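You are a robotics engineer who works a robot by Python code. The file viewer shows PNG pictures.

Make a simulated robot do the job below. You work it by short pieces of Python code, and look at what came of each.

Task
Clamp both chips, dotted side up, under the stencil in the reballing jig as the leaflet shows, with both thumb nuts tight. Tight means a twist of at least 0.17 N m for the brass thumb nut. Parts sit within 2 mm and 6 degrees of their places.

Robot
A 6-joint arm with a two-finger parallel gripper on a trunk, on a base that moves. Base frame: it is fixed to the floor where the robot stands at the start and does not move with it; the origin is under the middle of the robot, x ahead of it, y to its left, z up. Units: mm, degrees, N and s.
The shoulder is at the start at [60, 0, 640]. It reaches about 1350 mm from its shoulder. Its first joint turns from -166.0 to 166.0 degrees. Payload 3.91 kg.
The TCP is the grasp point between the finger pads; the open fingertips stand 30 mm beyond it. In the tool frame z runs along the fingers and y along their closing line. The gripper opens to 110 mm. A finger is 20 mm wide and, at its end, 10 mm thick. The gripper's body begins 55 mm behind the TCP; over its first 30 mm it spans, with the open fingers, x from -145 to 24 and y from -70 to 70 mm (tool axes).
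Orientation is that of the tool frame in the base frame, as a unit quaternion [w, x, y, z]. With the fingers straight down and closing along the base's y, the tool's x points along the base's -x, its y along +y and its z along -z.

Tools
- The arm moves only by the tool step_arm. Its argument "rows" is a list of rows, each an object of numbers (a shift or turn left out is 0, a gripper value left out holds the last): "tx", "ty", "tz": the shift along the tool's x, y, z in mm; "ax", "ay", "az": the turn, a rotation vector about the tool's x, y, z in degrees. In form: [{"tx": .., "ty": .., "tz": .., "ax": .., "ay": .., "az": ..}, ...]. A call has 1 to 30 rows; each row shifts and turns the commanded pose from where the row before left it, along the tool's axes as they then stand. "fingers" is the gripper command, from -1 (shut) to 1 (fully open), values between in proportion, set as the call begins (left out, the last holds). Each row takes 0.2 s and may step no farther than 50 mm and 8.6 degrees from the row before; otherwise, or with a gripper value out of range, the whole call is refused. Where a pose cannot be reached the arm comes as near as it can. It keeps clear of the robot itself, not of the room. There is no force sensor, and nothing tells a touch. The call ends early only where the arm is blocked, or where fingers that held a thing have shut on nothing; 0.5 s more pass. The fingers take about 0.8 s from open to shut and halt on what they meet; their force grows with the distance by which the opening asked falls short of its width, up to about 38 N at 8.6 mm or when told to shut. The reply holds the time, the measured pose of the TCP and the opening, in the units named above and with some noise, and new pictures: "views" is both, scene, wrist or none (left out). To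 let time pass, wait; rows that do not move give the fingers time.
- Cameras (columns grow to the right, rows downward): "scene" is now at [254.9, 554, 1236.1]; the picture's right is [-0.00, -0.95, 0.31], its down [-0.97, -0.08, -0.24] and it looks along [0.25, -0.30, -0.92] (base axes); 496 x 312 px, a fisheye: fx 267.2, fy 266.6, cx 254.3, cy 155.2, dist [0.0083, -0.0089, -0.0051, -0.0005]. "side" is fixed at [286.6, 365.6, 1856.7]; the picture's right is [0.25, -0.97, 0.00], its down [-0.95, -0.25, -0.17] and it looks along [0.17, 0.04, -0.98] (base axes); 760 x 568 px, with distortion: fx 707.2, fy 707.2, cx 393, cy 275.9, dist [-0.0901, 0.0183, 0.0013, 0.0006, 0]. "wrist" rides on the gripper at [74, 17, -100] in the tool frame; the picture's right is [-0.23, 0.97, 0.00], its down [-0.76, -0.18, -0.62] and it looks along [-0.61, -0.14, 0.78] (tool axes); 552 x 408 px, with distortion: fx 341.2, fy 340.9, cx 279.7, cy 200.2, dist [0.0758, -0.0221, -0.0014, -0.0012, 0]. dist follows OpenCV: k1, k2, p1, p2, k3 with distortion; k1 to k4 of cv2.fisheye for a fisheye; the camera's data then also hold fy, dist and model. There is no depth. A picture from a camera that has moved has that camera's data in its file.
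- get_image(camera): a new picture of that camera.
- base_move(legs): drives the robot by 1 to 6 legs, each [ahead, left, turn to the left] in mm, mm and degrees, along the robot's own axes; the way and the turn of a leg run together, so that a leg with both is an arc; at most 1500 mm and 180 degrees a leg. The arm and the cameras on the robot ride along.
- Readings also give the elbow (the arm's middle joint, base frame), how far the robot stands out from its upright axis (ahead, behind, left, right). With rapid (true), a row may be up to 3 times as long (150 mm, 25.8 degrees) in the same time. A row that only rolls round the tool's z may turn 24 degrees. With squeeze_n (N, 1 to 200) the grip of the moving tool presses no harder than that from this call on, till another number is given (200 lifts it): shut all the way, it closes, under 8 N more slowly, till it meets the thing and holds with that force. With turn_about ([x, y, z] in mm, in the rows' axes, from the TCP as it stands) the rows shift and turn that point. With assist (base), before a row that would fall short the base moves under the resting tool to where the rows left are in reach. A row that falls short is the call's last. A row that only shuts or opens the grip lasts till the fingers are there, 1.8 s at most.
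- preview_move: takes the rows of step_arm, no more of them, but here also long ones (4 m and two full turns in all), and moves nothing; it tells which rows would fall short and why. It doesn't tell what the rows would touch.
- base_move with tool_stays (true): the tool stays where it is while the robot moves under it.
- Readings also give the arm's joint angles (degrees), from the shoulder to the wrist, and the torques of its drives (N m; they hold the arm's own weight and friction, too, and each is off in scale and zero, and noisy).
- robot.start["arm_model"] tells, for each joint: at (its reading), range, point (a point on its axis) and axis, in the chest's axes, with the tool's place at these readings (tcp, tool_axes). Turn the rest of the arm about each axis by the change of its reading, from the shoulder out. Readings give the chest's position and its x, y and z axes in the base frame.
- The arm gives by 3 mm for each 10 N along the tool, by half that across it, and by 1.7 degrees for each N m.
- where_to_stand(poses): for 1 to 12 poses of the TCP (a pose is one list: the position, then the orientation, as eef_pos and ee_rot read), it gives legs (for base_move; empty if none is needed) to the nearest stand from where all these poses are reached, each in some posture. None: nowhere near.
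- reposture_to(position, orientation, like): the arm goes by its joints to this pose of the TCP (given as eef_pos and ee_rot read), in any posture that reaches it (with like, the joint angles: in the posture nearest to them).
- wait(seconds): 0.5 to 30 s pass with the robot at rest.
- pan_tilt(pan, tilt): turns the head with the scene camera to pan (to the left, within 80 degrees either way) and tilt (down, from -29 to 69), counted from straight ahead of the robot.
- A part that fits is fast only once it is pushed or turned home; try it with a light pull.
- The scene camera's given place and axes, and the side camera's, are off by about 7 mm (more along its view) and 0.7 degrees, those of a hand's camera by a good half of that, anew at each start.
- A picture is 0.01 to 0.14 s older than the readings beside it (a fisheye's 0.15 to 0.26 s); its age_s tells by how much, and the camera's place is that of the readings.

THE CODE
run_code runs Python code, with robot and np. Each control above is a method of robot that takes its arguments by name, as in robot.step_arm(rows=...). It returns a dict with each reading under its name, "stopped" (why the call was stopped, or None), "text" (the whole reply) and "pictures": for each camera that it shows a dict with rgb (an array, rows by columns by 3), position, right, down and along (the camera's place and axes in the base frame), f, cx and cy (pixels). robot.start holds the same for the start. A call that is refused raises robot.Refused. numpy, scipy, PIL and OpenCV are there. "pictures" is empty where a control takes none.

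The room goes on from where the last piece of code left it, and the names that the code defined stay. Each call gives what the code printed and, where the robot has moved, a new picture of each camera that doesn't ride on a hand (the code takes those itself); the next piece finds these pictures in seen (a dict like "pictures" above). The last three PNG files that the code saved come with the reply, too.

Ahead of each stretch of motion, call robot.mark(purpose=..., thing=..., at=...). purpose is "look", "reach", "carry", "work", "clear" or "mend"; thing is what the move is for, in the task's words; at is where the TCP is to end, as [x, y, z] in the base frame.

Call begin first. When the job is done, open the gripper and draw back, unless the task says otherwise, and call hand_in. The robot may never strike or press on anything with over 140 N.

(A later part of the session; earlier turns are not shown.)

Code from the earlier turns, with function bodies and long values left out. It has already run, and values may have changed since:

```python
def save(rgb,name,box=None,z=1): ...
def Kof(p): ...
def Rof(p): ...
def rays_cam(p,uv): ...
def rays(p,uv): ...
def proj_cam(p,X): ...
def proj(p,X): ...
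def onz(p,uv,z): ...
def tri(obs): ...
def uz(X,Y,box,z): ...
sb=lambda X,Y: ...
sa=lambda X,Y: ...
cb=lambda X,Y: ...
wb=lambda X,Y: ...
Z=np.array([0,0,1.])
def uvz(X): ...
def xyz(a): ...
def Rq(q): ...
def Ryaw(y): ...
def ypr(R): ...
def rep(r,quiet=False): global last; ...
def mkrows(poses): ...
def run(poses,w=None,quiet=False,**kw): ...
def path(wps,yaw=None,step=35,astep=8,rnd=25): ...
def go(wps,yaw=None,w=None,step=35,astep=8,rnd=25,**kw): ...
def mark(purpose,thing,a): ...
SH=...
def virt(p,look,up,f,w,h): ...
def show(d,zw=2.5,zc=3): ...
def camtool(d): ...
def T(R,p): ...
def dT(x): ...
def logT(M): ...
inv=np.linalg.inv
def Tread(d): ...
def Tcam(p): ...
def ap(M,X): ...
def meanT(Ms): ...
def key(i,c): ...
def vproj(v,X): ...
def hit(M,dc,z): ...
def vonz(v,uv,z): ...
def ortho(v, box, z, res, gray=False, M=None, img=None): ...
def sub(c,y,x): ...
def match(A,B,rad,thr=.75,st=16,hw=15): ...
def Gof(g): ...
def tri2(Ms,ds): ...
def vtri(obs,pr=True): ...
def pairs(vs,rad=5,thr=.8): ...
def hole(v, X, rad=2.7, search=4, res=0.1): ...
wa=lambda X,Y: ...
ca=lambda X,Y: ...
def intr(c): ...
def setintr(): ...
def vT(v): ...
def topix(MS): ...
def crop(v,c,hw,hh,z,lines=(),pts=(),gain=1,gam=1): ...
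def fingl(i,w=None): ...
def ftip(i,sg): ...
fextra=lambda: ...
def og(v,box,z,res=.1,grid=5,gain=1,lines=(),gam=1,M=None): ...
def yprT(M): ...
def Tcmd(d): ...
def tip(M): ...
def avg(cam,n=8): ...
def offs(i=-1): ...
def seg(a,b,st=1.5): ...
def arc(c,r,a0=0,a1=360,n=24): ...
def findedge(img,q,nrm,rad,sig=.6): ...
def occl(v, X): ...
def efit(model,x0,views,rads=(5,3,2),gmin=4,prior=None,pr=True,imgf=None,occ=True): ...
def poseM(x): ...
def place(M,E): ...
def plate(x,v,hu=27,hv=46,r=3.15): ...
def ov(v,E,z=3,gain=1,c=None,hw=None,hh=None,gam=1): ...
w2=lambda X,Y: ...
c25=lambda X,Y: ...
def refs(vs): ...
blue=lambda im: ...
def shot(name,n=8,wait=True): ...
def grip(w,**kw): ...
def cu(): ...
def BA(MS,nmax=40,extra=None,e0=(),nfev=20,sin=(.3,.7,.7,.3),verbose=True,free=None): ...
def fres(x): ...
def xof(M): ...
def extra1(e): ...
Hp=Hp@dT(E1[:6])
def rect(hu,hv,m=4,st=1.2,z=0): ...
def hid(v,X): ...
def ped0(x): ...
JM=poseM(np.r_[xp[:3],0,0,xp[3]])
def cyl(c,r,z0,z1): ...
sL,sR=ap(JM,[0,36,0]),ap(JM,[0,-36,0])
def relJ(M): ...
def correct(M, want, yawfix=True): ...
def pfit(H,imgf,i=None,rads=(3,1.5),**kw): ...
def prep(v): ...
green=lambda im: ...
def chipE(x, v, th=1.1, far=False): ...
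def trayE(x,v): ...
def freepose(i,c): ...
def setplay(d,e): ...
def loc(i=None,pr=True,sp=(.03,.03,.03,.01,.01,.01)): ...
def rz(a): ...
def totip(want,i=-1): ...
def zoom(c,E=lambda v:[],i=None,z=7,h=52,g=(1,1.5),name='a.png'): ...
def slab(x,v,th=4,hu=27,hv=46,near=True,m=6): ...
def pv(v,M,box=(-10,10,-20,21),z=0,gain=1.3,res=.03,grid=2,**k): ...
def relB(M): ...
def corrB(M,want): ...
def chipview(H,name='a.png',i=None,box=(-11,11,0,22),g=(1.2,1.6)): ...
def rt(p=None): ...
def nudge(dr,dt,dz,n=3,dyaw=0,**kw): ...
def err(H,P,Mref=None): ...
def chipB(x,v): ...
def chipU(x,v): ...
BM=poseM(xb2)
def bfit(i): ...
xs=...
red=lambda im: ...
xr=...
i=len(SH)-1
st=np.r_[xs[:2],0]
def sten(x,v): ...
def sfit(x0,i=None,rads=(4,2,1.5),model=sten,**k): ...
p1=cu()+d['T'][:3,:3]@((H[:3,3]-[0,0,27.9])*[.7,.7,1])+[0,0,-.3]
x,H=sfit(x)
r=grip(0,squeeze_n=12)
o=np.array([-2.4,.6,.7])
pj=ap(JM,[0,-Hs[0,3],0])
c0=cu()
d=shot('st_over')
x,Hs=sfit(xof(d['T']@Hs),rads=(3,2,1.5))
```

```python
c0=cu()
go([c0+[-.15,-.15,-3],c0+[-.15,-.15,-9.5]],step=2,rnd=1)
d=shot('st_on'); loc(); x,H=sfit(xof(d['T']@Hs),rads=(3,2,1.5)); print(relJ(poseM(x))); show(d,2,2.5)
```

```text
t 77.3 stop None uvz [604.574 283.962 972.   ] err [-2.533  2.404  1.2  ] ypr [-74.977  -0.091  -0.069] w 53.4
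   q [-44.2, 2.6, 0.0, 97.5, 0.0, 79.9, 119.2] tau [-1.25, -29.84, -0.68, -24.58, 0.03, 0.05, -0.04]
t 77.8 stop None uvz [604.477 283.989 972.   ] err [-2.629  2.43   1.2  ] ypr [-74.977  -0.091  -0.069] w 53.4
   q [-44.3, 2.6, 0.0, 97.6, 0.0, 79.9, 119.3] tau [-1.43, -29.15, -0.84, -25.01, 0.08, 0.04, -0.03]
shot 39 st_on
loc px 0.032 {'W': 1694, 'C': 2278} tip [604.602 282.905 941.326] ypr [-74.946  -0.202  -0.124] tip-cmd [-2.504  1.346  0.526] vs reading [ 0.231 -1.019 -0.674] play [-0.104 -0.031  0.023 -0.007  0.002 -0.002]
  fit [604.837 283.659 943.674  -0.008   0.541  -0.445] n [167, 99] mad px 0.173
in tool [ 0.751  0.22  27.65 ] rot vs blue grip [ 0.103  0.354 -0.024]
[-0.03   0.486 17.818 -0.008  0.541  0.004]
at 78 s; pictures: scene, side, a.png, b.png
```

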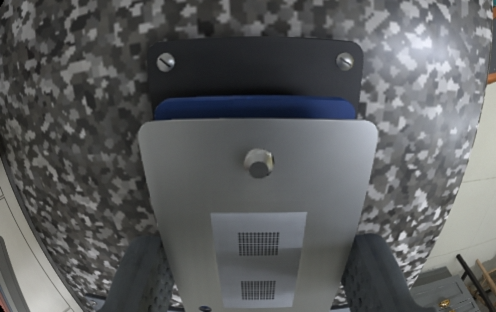

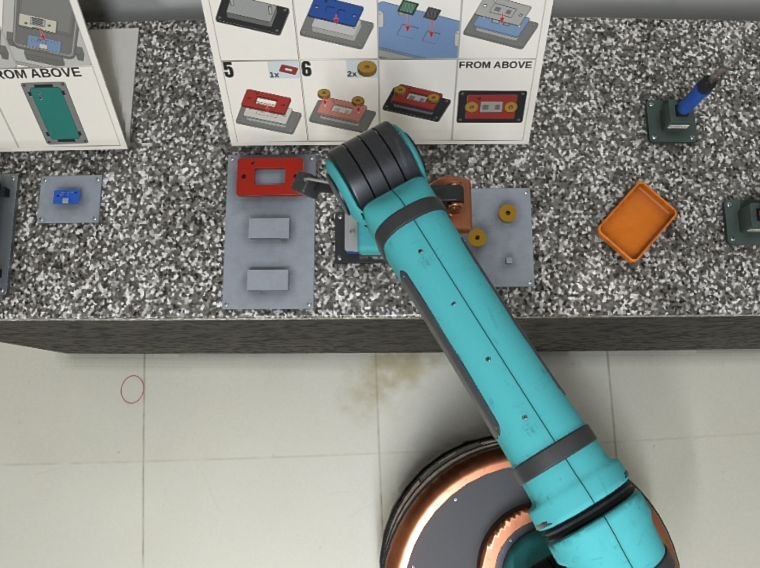

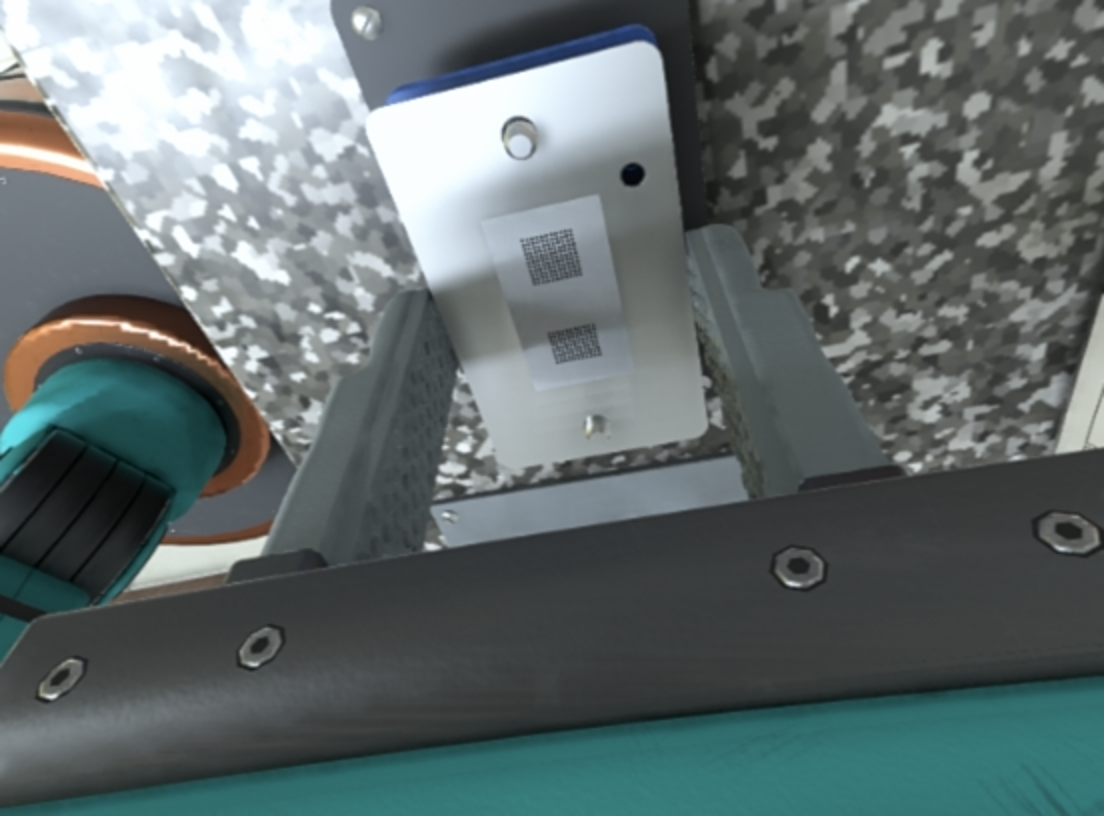

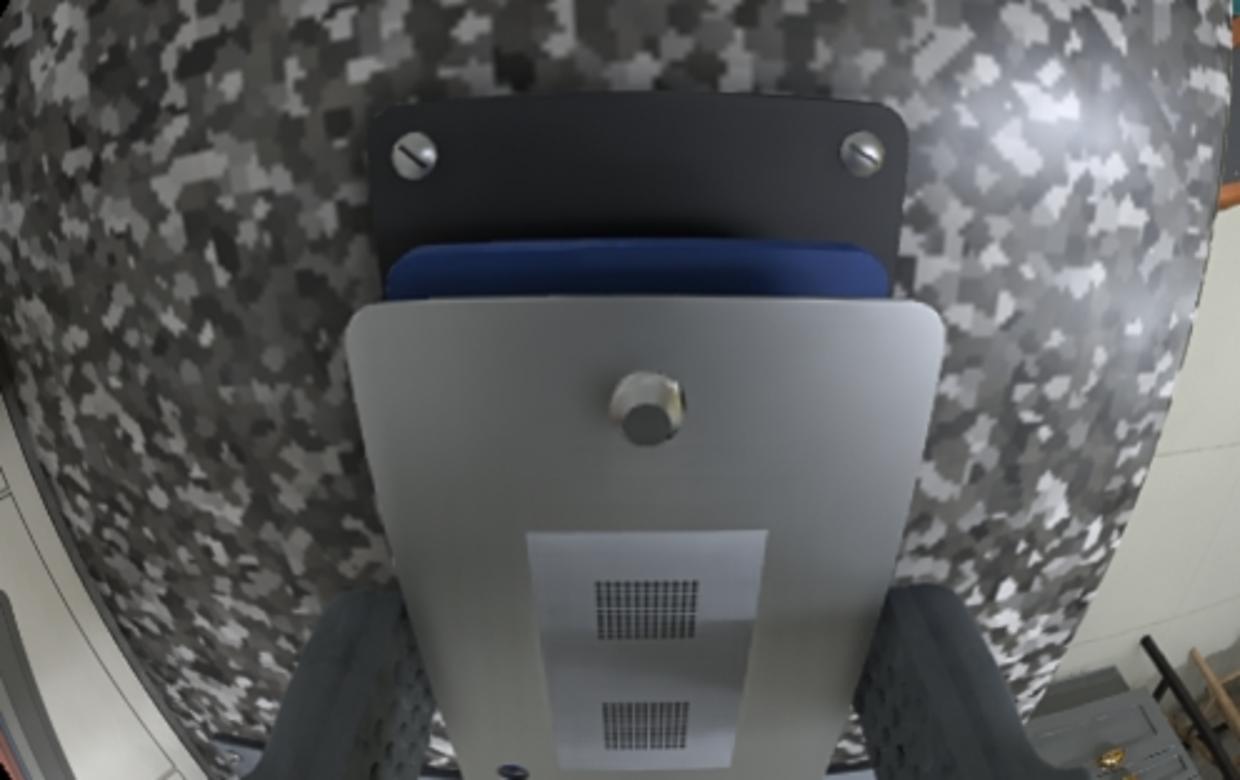

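```python
go([cu()+[.3,-.2,-10.9]],step=3)
d=shot('st_down'); loc(); x,H=sfit(xof(d['T']@Hs),rads=(3,2,1.5)); print(relJ(poseM(x))); show(d,2,2.5)
```

```text
t 79.1 stop None uvz [604.778 282.453 959.7  ] err [-2.629  1.094 -0.2  ] ypr [-74.886  -0.16    0.022] w 53.4
   q [-44.1, 2.8, 0.0, 98.5, 0.1, 78.8, 119.1] tau [-0.39, -27.97, -0.91, -23.54, -0.38, -0.07, -0.06]
t 79.6 stop None uvz [604.778 282.453 959.7  ] err [-2.629  1.094 -0.2  ] ypr [-74.886  -0.16    0.022] w 53.4
   q [-44.1, 2.7, 0.0, 98.5, 0.0, 78.7, 119.1] tau [0.71, -28.29, -0.94, -23.58, -0.28, -0.01, -0.05]
shot 40 st_down
loc px 0.032 {'W': 1629, 'C': 2075} tip [605.245 282.562 930.656] ypr [-74.871  -0.204  -0.039] tip-cmd [-2.161  1.203  0.756] vs reading [0.574 0.13  0.955] play [-0.113 -0.034  0.037 -0.014 -0.001 -0.001]
  fit [605.425 283.348 933.113   0.206   0.336  -0.372] n [166, 95] mad px 0.166
in tool [ 0.785  0.166 27.542] rot vs blue grip [ 0.233  0.145 -0.026]
[0.561 0.179 7.258 0.206 0.336 0.076]
at 80 s; pictures: scene, side, a.png, b.png
```

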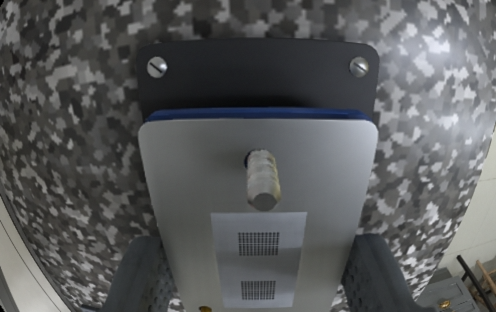

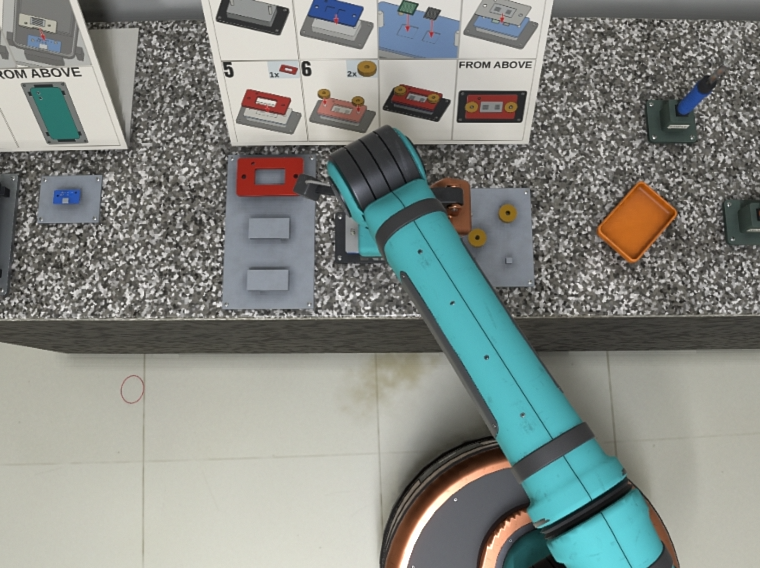

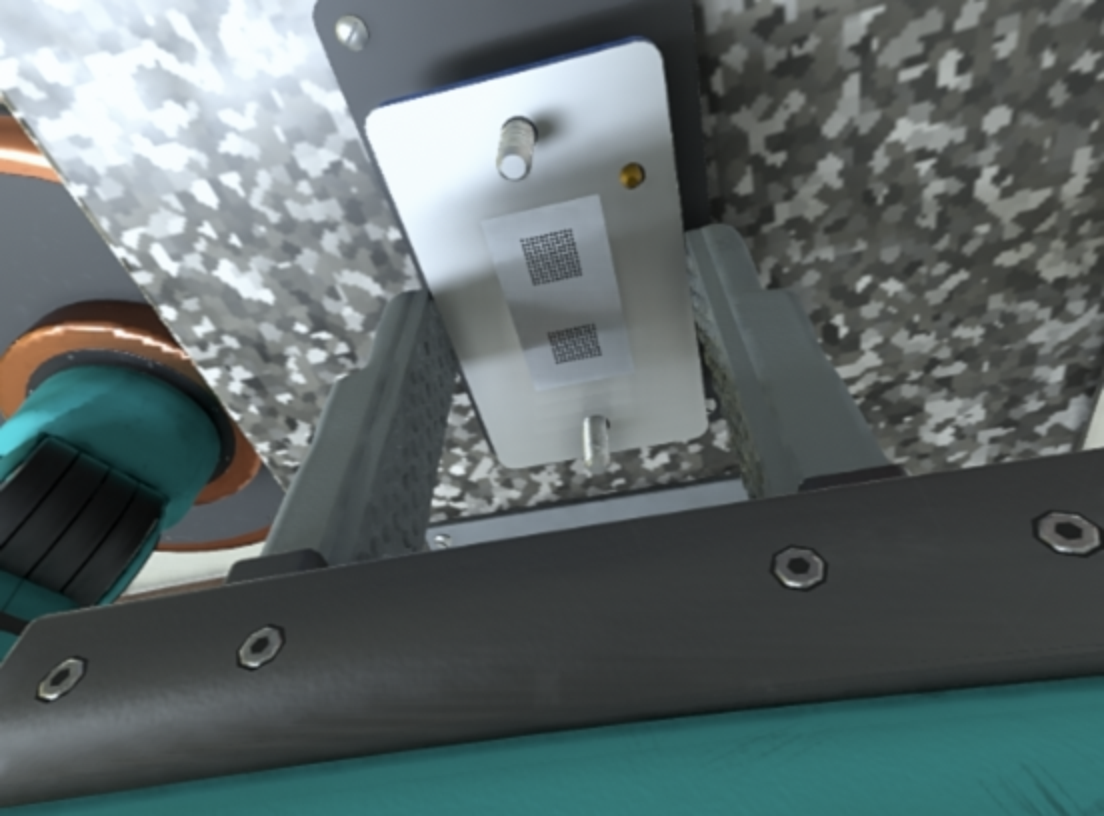

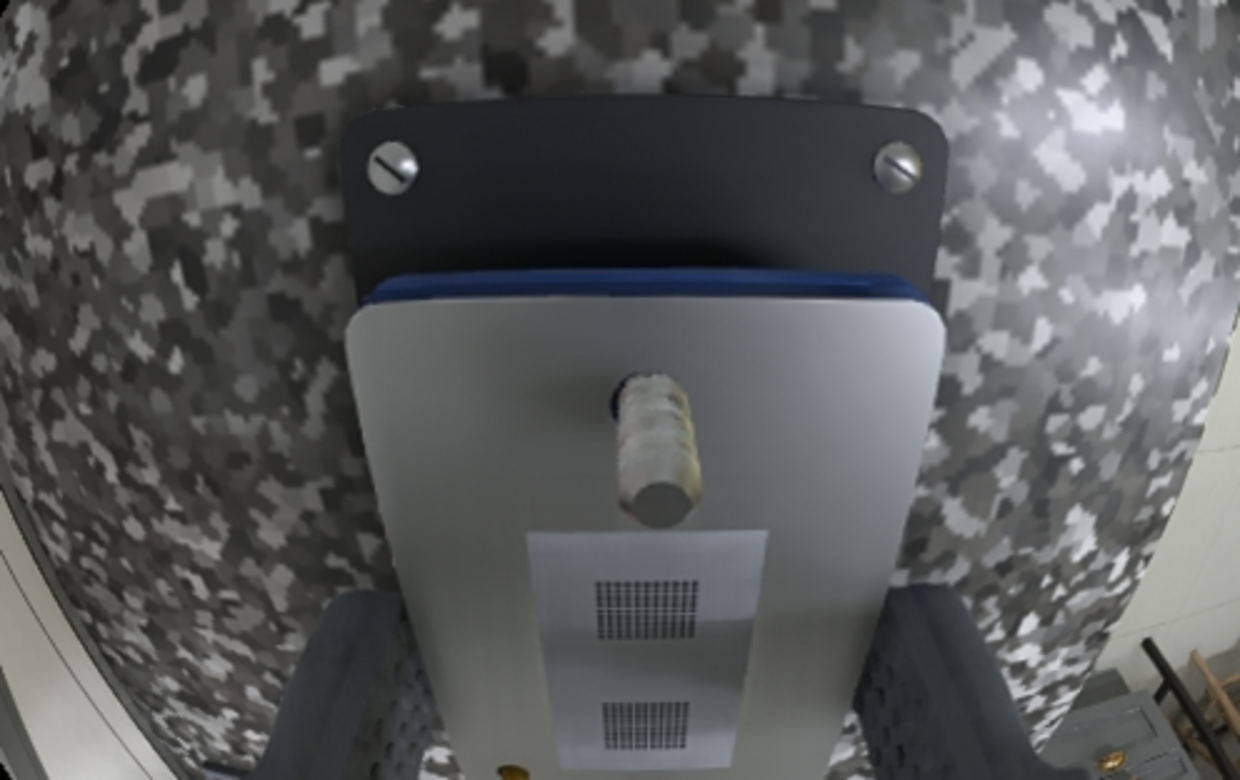

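```python
mark('clear','stencil',cu()+[0,0,35])
grip(62)
d=shot('st_rel'); loc(); x0=x.copy(); x0[2]=930.8; x,H=sfit(x0,rads=(3,2,1.5)); print('stencil',relJ(poseM(x)))
i=len(SH)-1; save(ov((i,'C'),sten(x,None),z=2,gain=1.3),'c.png')
assert abs(relJ(poseM(x))[2]-4.9)<.6
o=np.array([-1.7,1.,.2]); rt_=np.r_[xr[:2],0]; mark('reach','red frame',rt_+[0,0,948.2])
go([cu()+[0,0,44],rt_+[0,0,1003]-o,rt_+[0,0,962]-o],yaw=-74.9,step=25,rnd=22)
d=shot('red_hover'); loc(); x,H=sfit(xr[:6],model=plate,imgf=red,rads=(8,4,2,1.5)); show(d,2,2.5)
```

```text
t 80.2 stop None uvz [605.506 282.459 960.5  ] err [-1.901  1.1    0.6  ] ypr [-74.886  -0.16    0.022] w 62.4
   q [-44.1, 2.8, 0.0, 98.6, 0.0, 78.8, 119.0] tau [-0.81, -29.75, -1.19, -24.87, -0.12, 0.17, -0.03]
t 80.7 stop None uvz [605.313 282.512 960.6  ] err [-2.093  1.153  0.7  ] ypr [-74.886  -0.091  -0.069] w 62.4
   q [-44.1, 2.7, 0.0, 98.5, 0.0, 78.8, 119.0] tau [-0.55, -29.42, -0.68, -24.62, -0.08, 0.21, -0.11]
shot 41 st_rel
loc px 0.033 {'W': 1519, 'C': 1974} tip [605.435 282.159 930.193] ypr [-74.875  -0.274  -0.081] tip-cmd [-1.972  0.8    0.293] vs reading [ 0.265 -0.311 -0.408] play [-0.106 -0.04   0.037 -0.016 -0.005  0.003]
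  fit [605.472 283.372 930.696   0.158   0.557  -0.282] n [205, 126] mad px 0.194
in tool [ 1.213  0.027 29.494] rot vs blue grip [0.227 0.296 0.068]
stencil [0.607 0.204 4.841 0.158 0.557 0.166]
t 83.5 stop None uvz [689.643 434.296 963.8  ] err [-2.31   0.796  2.   ] ypr [-74.886  -0.343  -0.116] w 62.4
   q [-51.0, 17.6, 0.0, 79.2, 0.1, 83.2, 125.9] tau [-0.05, -45.58, -1.14, -24.88, -0.14, 0.14, -0.1]
t 84.0 stop None uvz [689.659 433.98  963.9  ] err [-2.293  0.481  2.1  ] ypr [-74.886  -0.183  -0.138] w 62.4
   q [-51.0, 17.6, 0.0, 79.2, 0.1, 83.2, 125.9] tau [-0.61, -45.62, -0.86, -24.77, -0.15, 0.15, -0.07]
shot 42 red_hover
loc px 0.032 {'W': 753, 'C': 75} tip [690.37  434.706 932.986] ypr [-74.854  -0.298  -0.211] tip-cmd [-1.582  1.206  1.186] vs reading [ 0.867  0.836 -0.915] play [-0.06   0.05   0.019 -0.007  0.003 -0.017]
  fit [690.11  434.706 922.856  -0.109  -0.365  -0.389] n [162, 134] mad px 0.071
in tool [ 0.037 -0.208 40.131] rot vs blue grip [ 0.091 -0.648 -0.062]
at 84 s; pictures: scene, side, c.png, a.png, b.png
```

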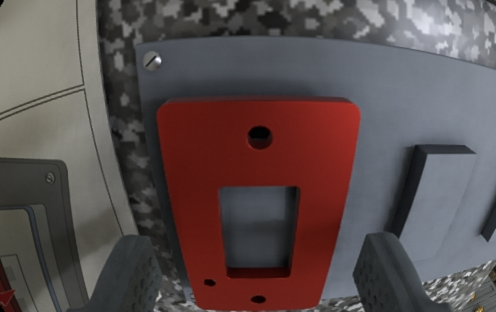

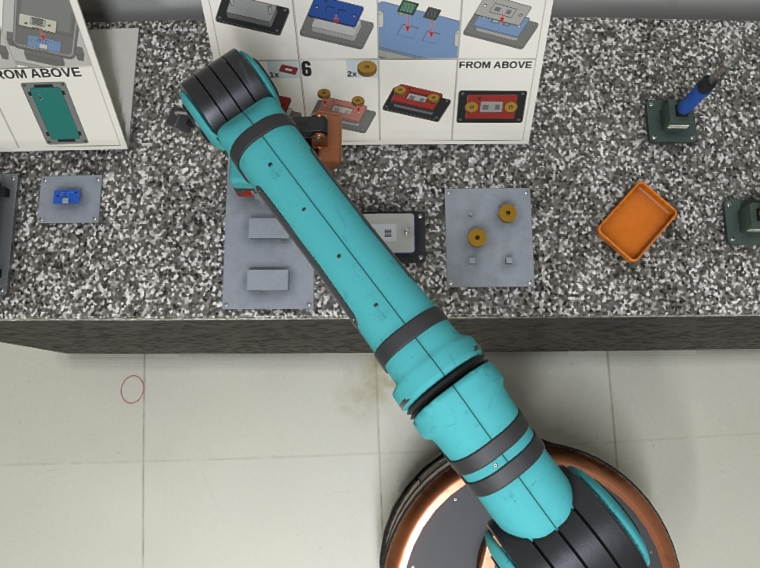

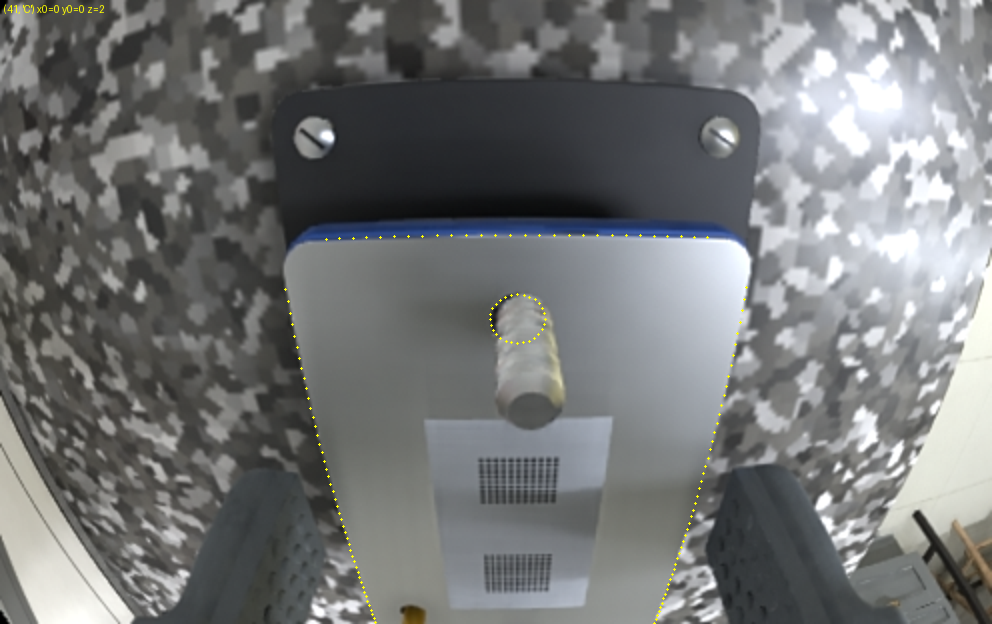

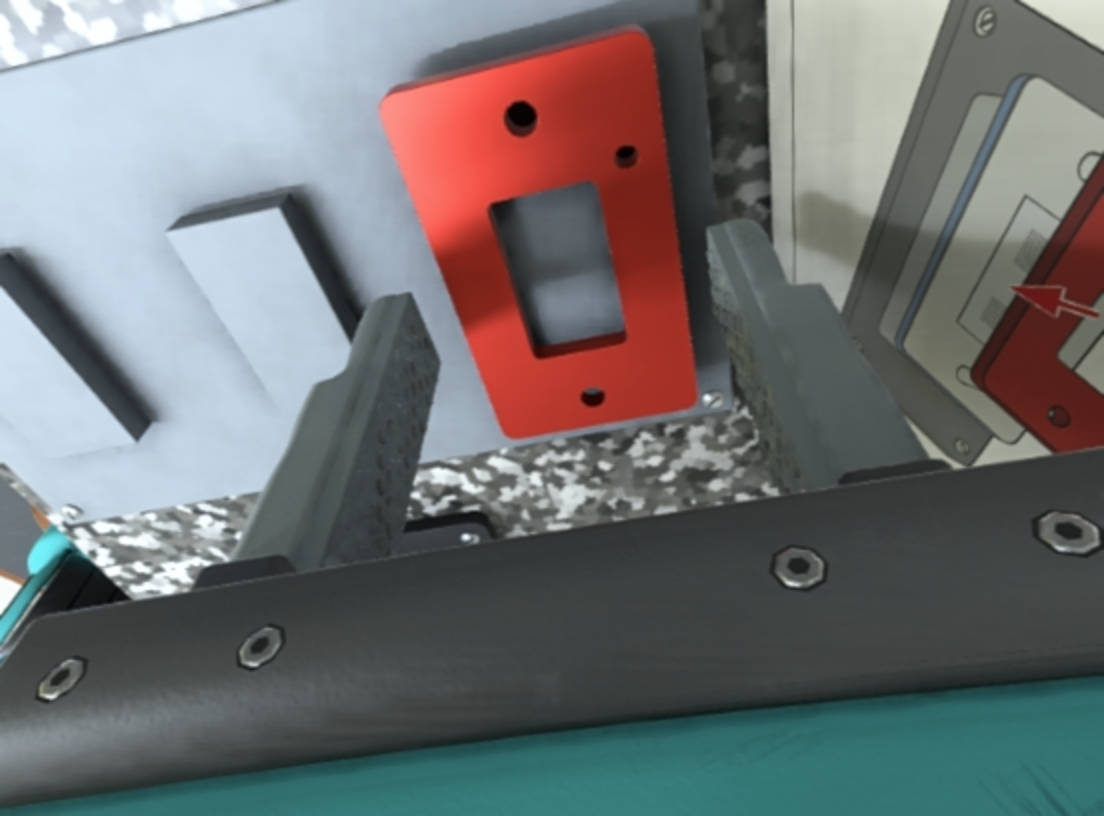

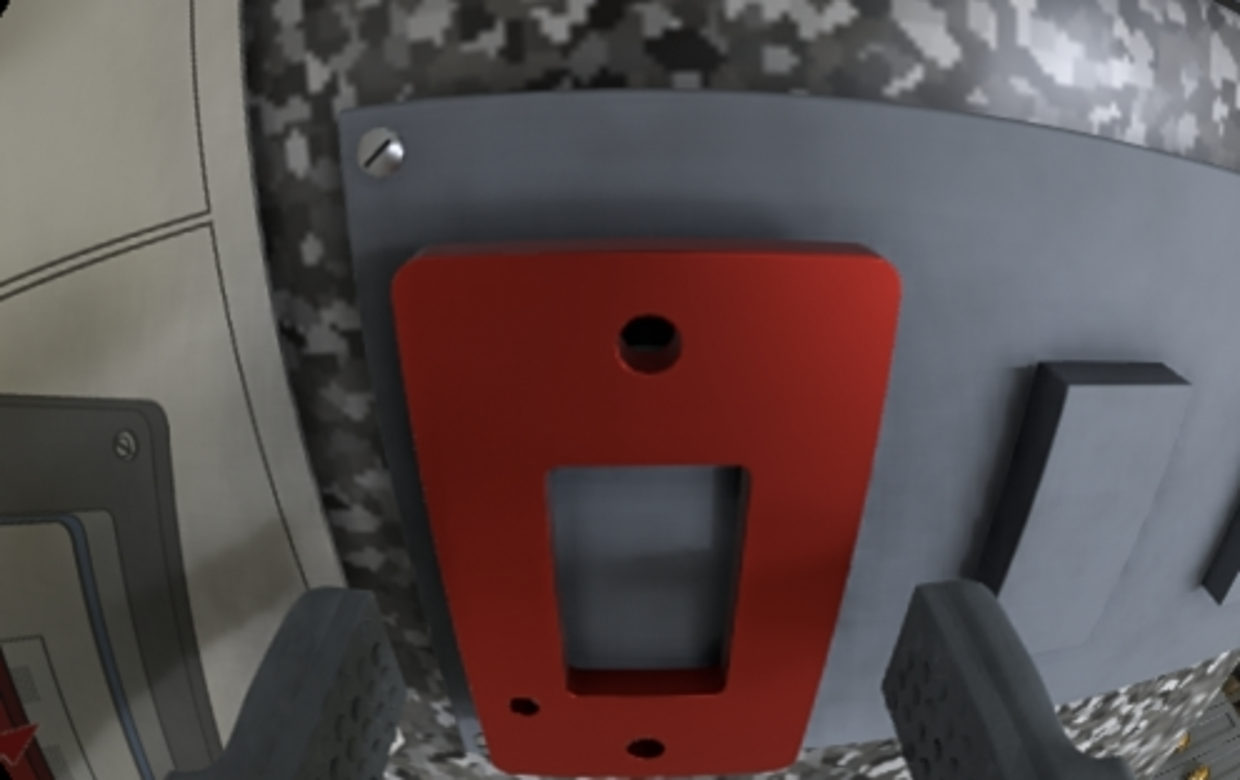

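```python
go([cu()+[-.1,0,-14.1]],step=5)
r=grip(0,squeeze_n=20); assert 52<r['grip_width']<55
d=shot('red_grip'); loc(); x,Hr=sfit(x,model=plate,imgf=red,rads=(6,3,2,1.5))
o=np.array([-2.3,.9,.7]); pj=ap(JM,[.15,.1-Hr[0,3],0]); pj[2]=0
mark('carry','red frame',pj+[0,0,936.7+Hr[2,3]])
c0=cu(); zz=947.9+3.5+6+Hr[2,3]
go([c0+[-6,0,60],pj+[0,0,1012]-o,pj+[0,0,zz]-o],yaw=-74.92,step=22,rnd=26)
d=shot('red_over'); loc(); x,Hr=sfit(xof(d['T']@Hr),model=plate,imgf=red,rads=(3,2,1.5)); print(relJ(poseM(x))); show(d,2,2.5)
```

```text
t 85.1 stop None uvz [690.472 435.415 948.8  ] err [-1.38   1.916  1.1  ] ypr [-74.886  -0.343  -0.116] w 62.4
   q [-51.1, 17.7, 0.0, 80.6, 0.1, 81.7, 126.0] tau [-0.57, -45.82, -1.02, -24.81, -0.07, 0.09, -0.13]
t 85.8 stop None uvz [690.473 433.547 948.6  ] err [-1.38   0.047  0.9  ] ypr [-74.886   0.069  -0.091] w 53.4
   q [-51.1, 17.6, 0.0, 80.7, -0.2, 81.5, 126.0] tau [-0.36, -44.76, -0.89, -24.17, -0.18, 0.31, -0.07]
t 86.3 stop None uvz [690.473 433.547 948.6  ] err [-1.38   0.047  0.9  ] ypr [-74.886   0.069  -0.091] w 53.4
   q [-51.1, 17.6, 0.0, 80.8, -0.2, 81.4, 126.1] tau [-0.47, -44.07, -0.75, -24.05, -0.15, 0.23, -0.08]
shot 43 red_grip
loc px 0.037 {'W': 438} tip [689.943 435.321 917.857] ypr [-74.837   0.041  -0.663] tip-cmd [-1.909  1.822  0.157] vs reading [-0.551  2.121 -0.745] play [0. 0. 0. 0. 0. 0.]
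  fit [690.081 434.68  922.563  -0.459   0.097  -0.37 ] n [125, 62] mad px 0.069
in tool [-0.695  0.145 25.302] rot vs blue grip [ 0.19   0.156 -0.056]
t 89.5 stop None uvz [604.643 283.839 982.9  ] err [-2.676  0.772  0.898] ypr [-74.886  -0.091  -0.069] w 53.4
   q [-44.4, 2.5, 0.0, 96.5, -0.2, 80.8, 119.3] tau [-0.28, -29.87, -0.98, -25.2, -0.1, 0.25, -0.11]
t 90.0 stop None uvz [604.74  283.812 983.   ] err [-2.58   0.745  0.998] ypr [-74.886  -0.091  -0.069] w 53.4
   q [-44.4, 2.6, 0.0, 96.5, -0.2, 80.9, 119.3] tau [-0.45, -29.68, -0.8, -25.18, -0.1, 0.23, -0.06]
shot 44 red_over
loc px 0.031 {'W': 1652, 'C': 2147} tip [605.197 284.287 952.152] ypr [-74.879  -0.006  -0.166] tip-cmd [-2.122  1.22   0.15 ] vs reading [ 0.461  0.562 -0.848] play [-0.082 -0.031  0.022 -0.005  0.002  0.   ]
  fit [605.348 283.55  956.745  -0.029   0.364  -0.398] n [125, 64] mad px 0.077
in tool [-0.749  0.155 25.41 ] rot vs blue grip [ 0.124  0.373 -0.044]
[ 0.482  0.381 30.889 -0.029  0.364  0.05 ]
at 90 s; pictures: scene, side, a.png, b.png
```

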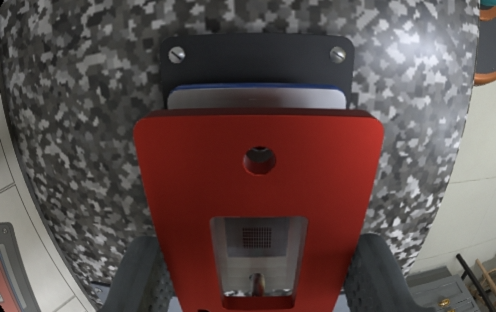

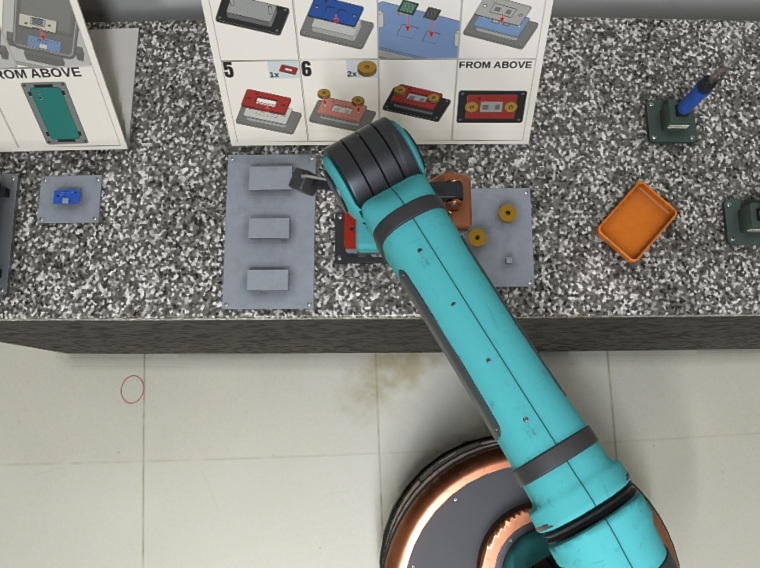

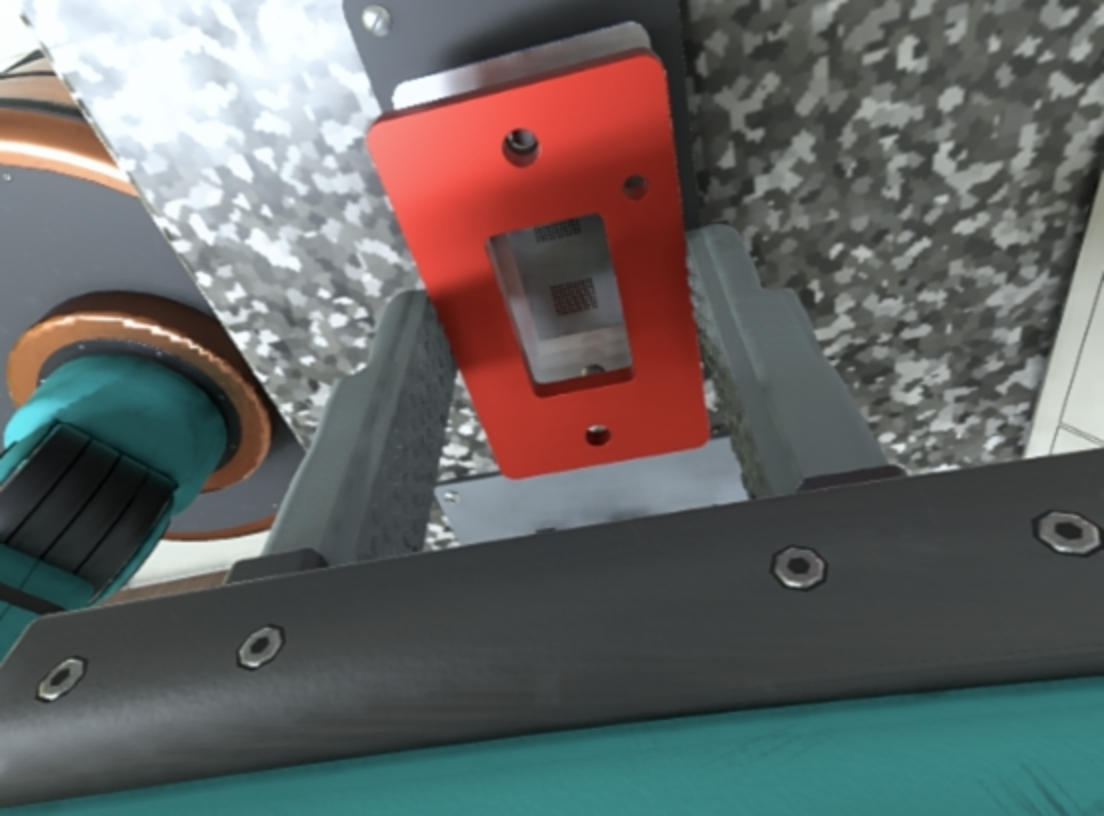

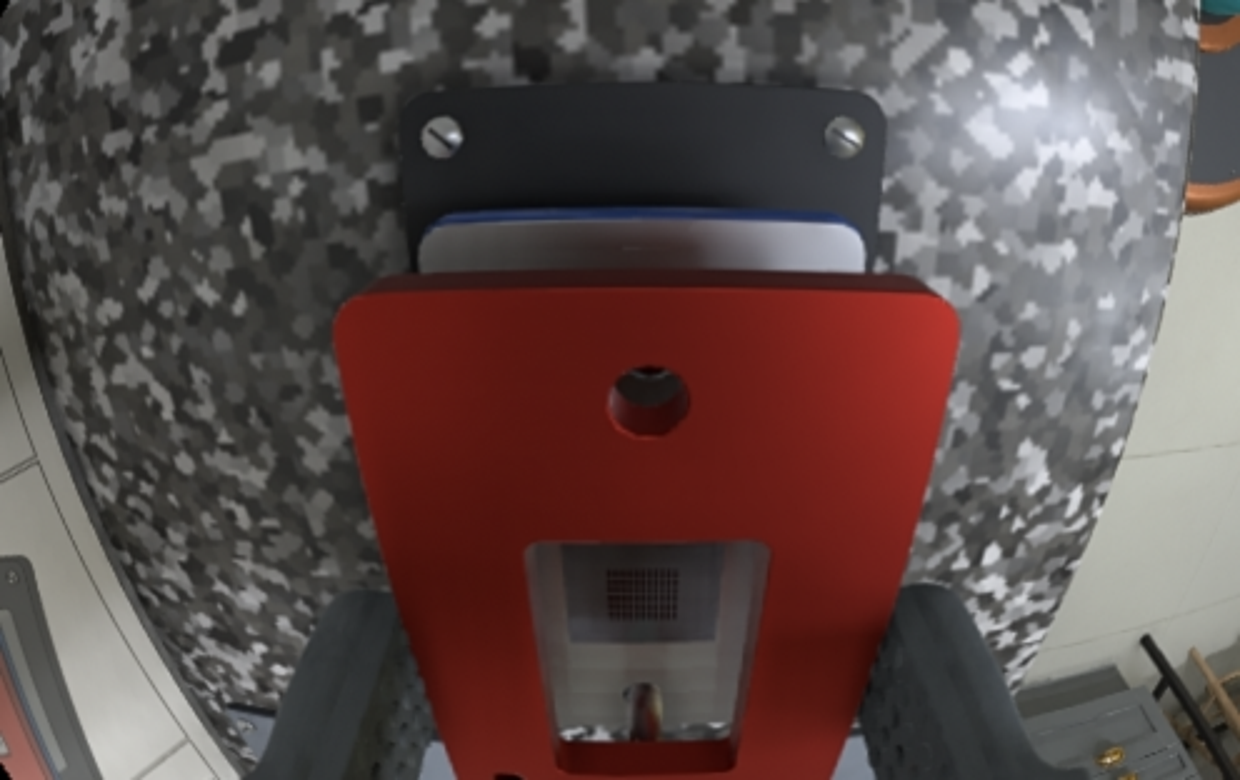

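```python
c0=cu()
go([c0+[-.3,-.2,-2],c0+[-.3,-.2,-8]],step=2,rnd=1)
d=shot('red_on'); loc(); x,H=sfit(xof(d['T']@Hr),model=plate,imgf=red,rads=(3,2,1.5)); e=relJ(poseM(x)); print(e)
assert e[2]<24.8
go([cu()+[-(e[0]-.15)*.5,-(e[1]-.1)*.5,-(22.9-10.85)-1.0]],step=3)
d=shot('red_down'); loc(); x,H=sfit(xof(d['T']@Hr),model=plate,imgf=red,rads=(3,2,1.5)); print(relJ(poseM(x))); show(d,2,2.5)
```

```text
t 91.4 stop None uvz [603.214 283.924 973.6  ] err [-3.805  1.057 -0.402] ypr [-74.886  -0.091  -0.069] w 53.4
   q [-44.3, 2.6, 0.0, 97.4, -0.2, 79.9, 119.3] tau [-0.62, -30.63, -0.99, -24.72, -0.14, 0.1, 0.0]
t 91.9 stop None uvz [603.118 283.951 973.7  ] err [-3.902  1.084 -0.302] ypr [-74.886  -0.091  -0.069] w 53.4
   q [-44.3, 2.6, 0.0, 97.4, -0.2, 79.9, 119.3] tau [-0.43, -30.06, -0.79, -25.12, -0.11, 0.19, -0.08]
shot 45 red_on
loc px 0.031 {'W': 1680, 'C': 2170} tip [604.761 283.751 943.158] ypr [-74.874  -0.003  -0.163] tip-cmd [-2.258  0.884 -0.844] vs reading [ 1.645 -0.115 -0.542] play [-0.098 -0.031  0.025 -0.005  0.001  0.001]
  fit [604.895 282.823 947.79    0.006   0.256  -0.41 ] n [123, 64] mad px 0.125
in tool [-0.94   0.14  25.371] rot vs blue grip [ 0.156  0.268 -0.061]
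[ 0.035 -0.351 21.935  0.006  0.256  0.039]
t 93.4 stop None uvz [605.045 283.416 962.8  ] err [-2.032  0.324  1.848] ypr [-74.886   0.047  -0.252] w 53.4
   q [-44.4, 2.7, 0.0, 98.4, -0.2, 78.7, 119.4] tau [0.27, -27.11, -0.79, -22.36, -0.31, 0.29, -0.06]
t 93.9 stop None uvz [604.949 283.443 962.8  ] err [-2.128  0.351  1.848] ypr [-74.886   0.047  -0.252] w 53.4
   q [-44.4, 2.7, 0.0, 98.4, -0.2, 78.6, 119.3] tau [0.14, -27.02, -0.66, -23.1, -0.17, 0.15, -0.1]
shot 46 red_down
loc px 0.032 {'W': 1629, 'C': 2107} tip [605.225 284.285 931.733] ypr [-74.842   0.116  -0.183] tip-cmd [-1.852  1.193  0.78 ] vs reading [ 0.216  0.938 -1.068] play [-0.118 -0.023  0.054 -0.012 -0.001 -0.002]
  fit [605.361 283.467 936.365   0.062   0.226  -0.349] n [120, 62] mad px 0.082
in tool [-0.832  0.15  25.371] rot vs blue grip [ 0.23   0.356 -0.032]
[ 0.495  0.297 10.509  0.062  0.226  0.099]
at 94 s; pictures: scene, side, a.png, b.png
```

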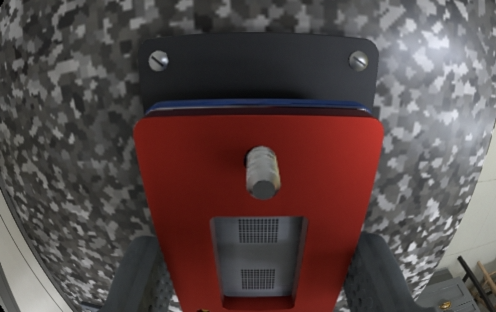

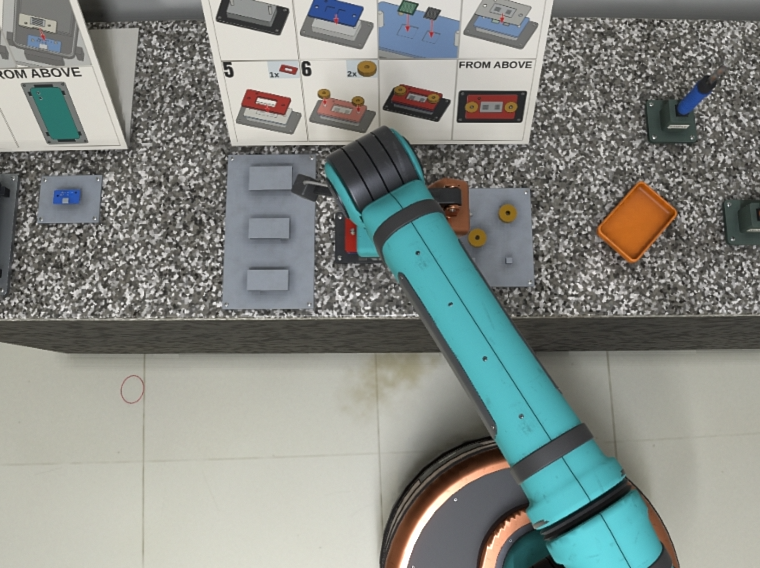

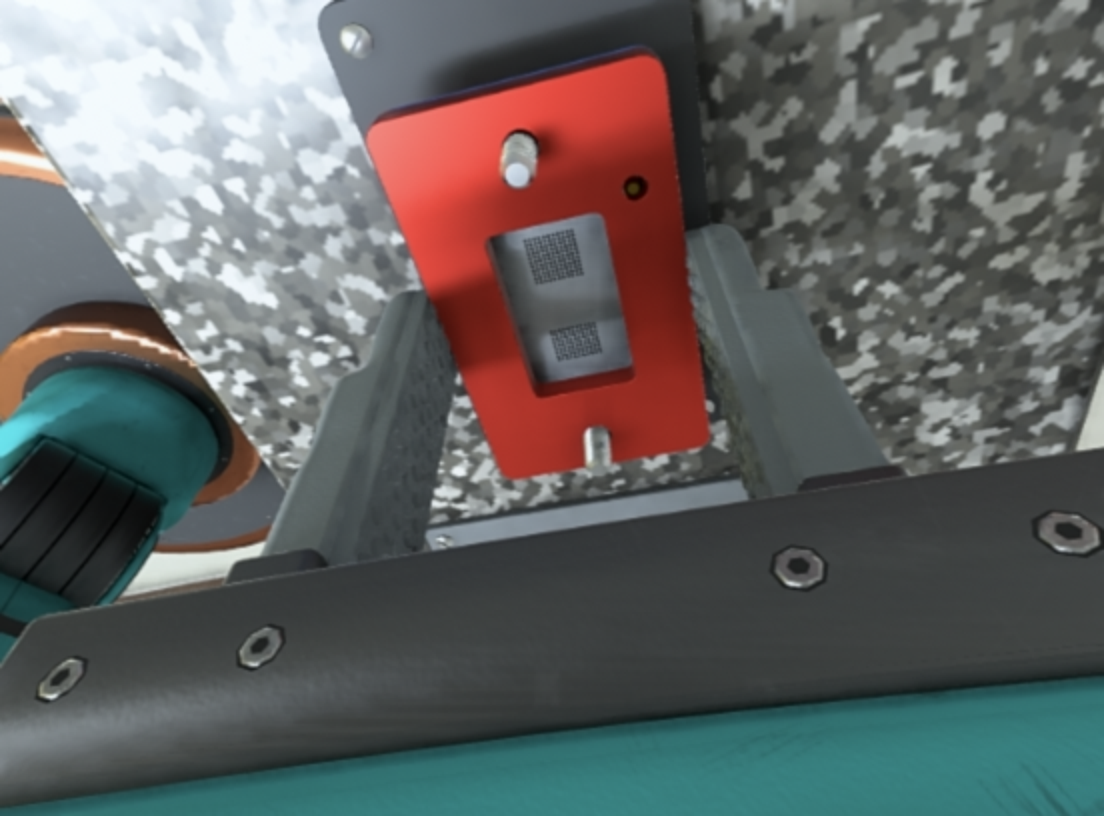

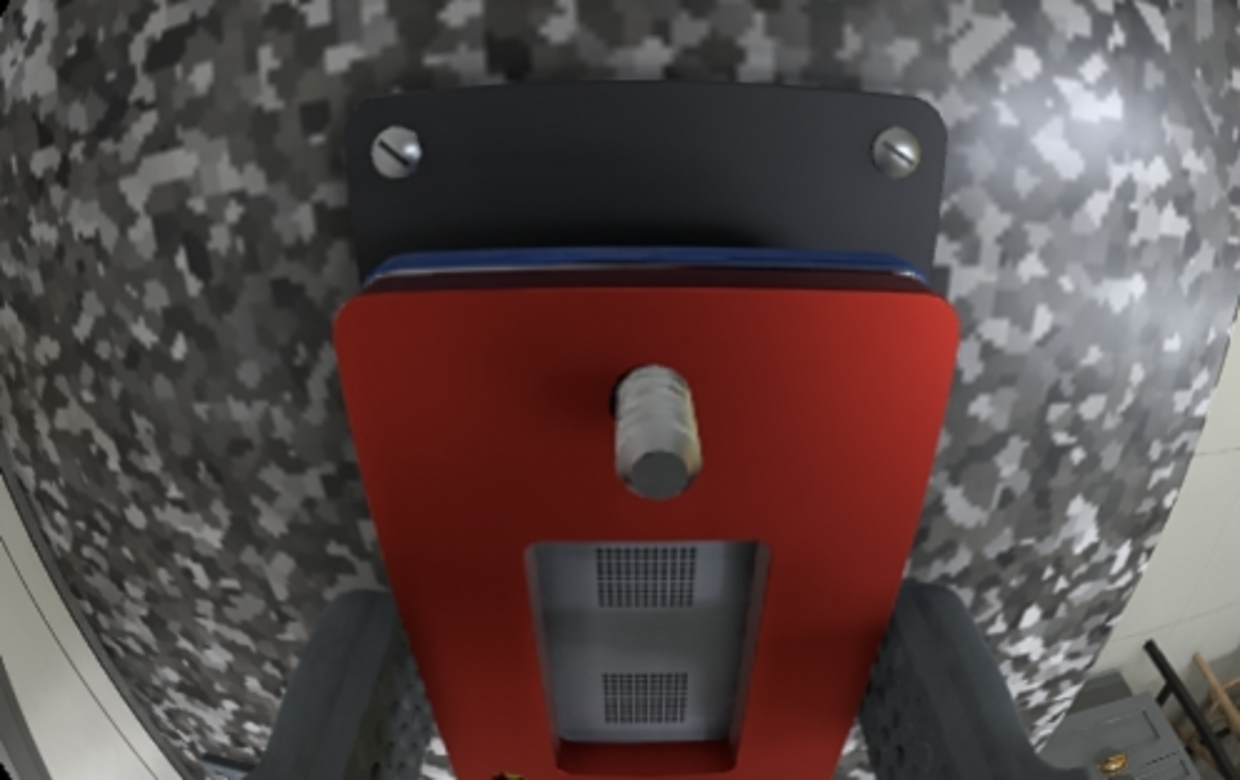

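```python
yel=lambda im: (im[...,0]-im[...,2])/(im.sum(-1)+30)*300
def nutE(x,v,h=12.,side=True):
    # x: u,v,ztop,angle of a flat's normal, apothem ; silhouette edges
    c=vT(v)[:3,3]-x[:3]; E=[]
    for k in range(12):
        n=rz(x[3]+30*k)@[1,0,0]; t=np.cross(Z,n); near=c@n>x[4]+1
        hw=x[4]*.268*.7; p=x[:3]+n*x[4]-Z*h*near
        e=seg(p-t*hw,p+t*hw,-6)
        E.append(e)
    return np.vstack(E)
def nutmodel(x0,vs,h):
    NEAR={v:[(vT(v)[:3,3]-np.array(x0[:3]))@(rz(x0[3]+30*k)@[1,0,0])>x0[4] for k in range(12)] for v in vs}
    def m(x,v):
        E=[]; hh=x[5] if len(x)>5 else h
        for k in range(12):
            n=rz(x[3]+30*k)@[1,0,0]; t=np.cross(Z,n); hw=x[4]*.268*.75; p=x[:3]+n*x[4]-Z*hh*NEAR[v][k]; E.append(seg(p-t*hw,p+t*hw,-7))
        return np.vstack(E)
    return m
NX=[]
ims=[]
for c,vs in [((599.9,151.2),[(27,'C'),(28,'C'),(27,'W'),(19,'W'),(29,'W')]),((633.85,107.9),[(27,'C'),(28,'C'),(14,'W'),(14,'C'),(27,'W')])]:
    x=np.array([*c,920.9,0,12.5,12])
    for it in range(3):
        m=nutmodel(x,vs,12); x=efit(m,x,vs,rads=(4,2) if it<2 else (1.5,),imgf=yel,pr=it==2)
    NX.append(x); ims.append(np.hstack([ov(v,m(x,v),z=4,c=x[:3],hw=60,hh=60,gain=1.2) for v in (vs[0],vs[2],vs[3])]))
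save(np.vstack(ims),'a.png')
def prev(wps):
    rows=mkrows([(xyz(p),Ryaw(y)) for p,y in wps]); r=robot.preview_move(rows=rows); print(r['text'])
for s_ in (sL,sR):
    p=np.r_[s_[:2],970]
    prev([(p,y) for y in (-75,0,90,150,170,180,190,200,205,210,215,220)])
    prev([(p,y) for y in (-75,-85,-95,-105,-115,-120,-125,-130,-135)])
```

```text
fit [599.802 151.245 921.165   0.54   11.861   9.518] n [65, 69, 45, 84, 84] mad px 0.194
  fit [633.906 107.999 921.466  -1.537  12.017   9.75 ] n [78, 73, 83, 63, 45] mad px 0.474
every row is in reach
would fall short: row 8, 9 (row 8: joint 6 at its end (1 is at the shoulder); short by 1.0 mm and 5.0 degrees; no clear posture reaches the last pose from here; it does with the base 100.0 mm ahead and 0.0 to the left; it does with the tool turned by [0.0, -15.0, 0.0] degrees about the base axes; with assist the robot looks for a place from which the rows are in reach)
would fall short: row 12 (row 12: joint 6 at its end (1 is at the shoulder); short by 2.0 mm and 6.0 degrees; no clear posture reaches the last pose from here; it does with the base 100.0 mm ahead and 0.0 to the left; it does with the tool turned by [-1.0, -15.0, 0.0] degrees about the base axes; with assist the robot looks for a place from which the rows are in reach)
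would fall short: row 9 (row 9: joint 6 at its end (1 is at the shoulder); short by 2.0 mm and 3.0 degrees; no clear posture reaches the last pose from here; it does with the base 0.0 mm ahead and 100.0 to the left; it does with the tool turned by [11.0, 11.0, 0.0] degrees about the base axes; with assist the robot looks for a place from which the rows are in reach)
at 94 s; pictures: scene, side, a.png
```

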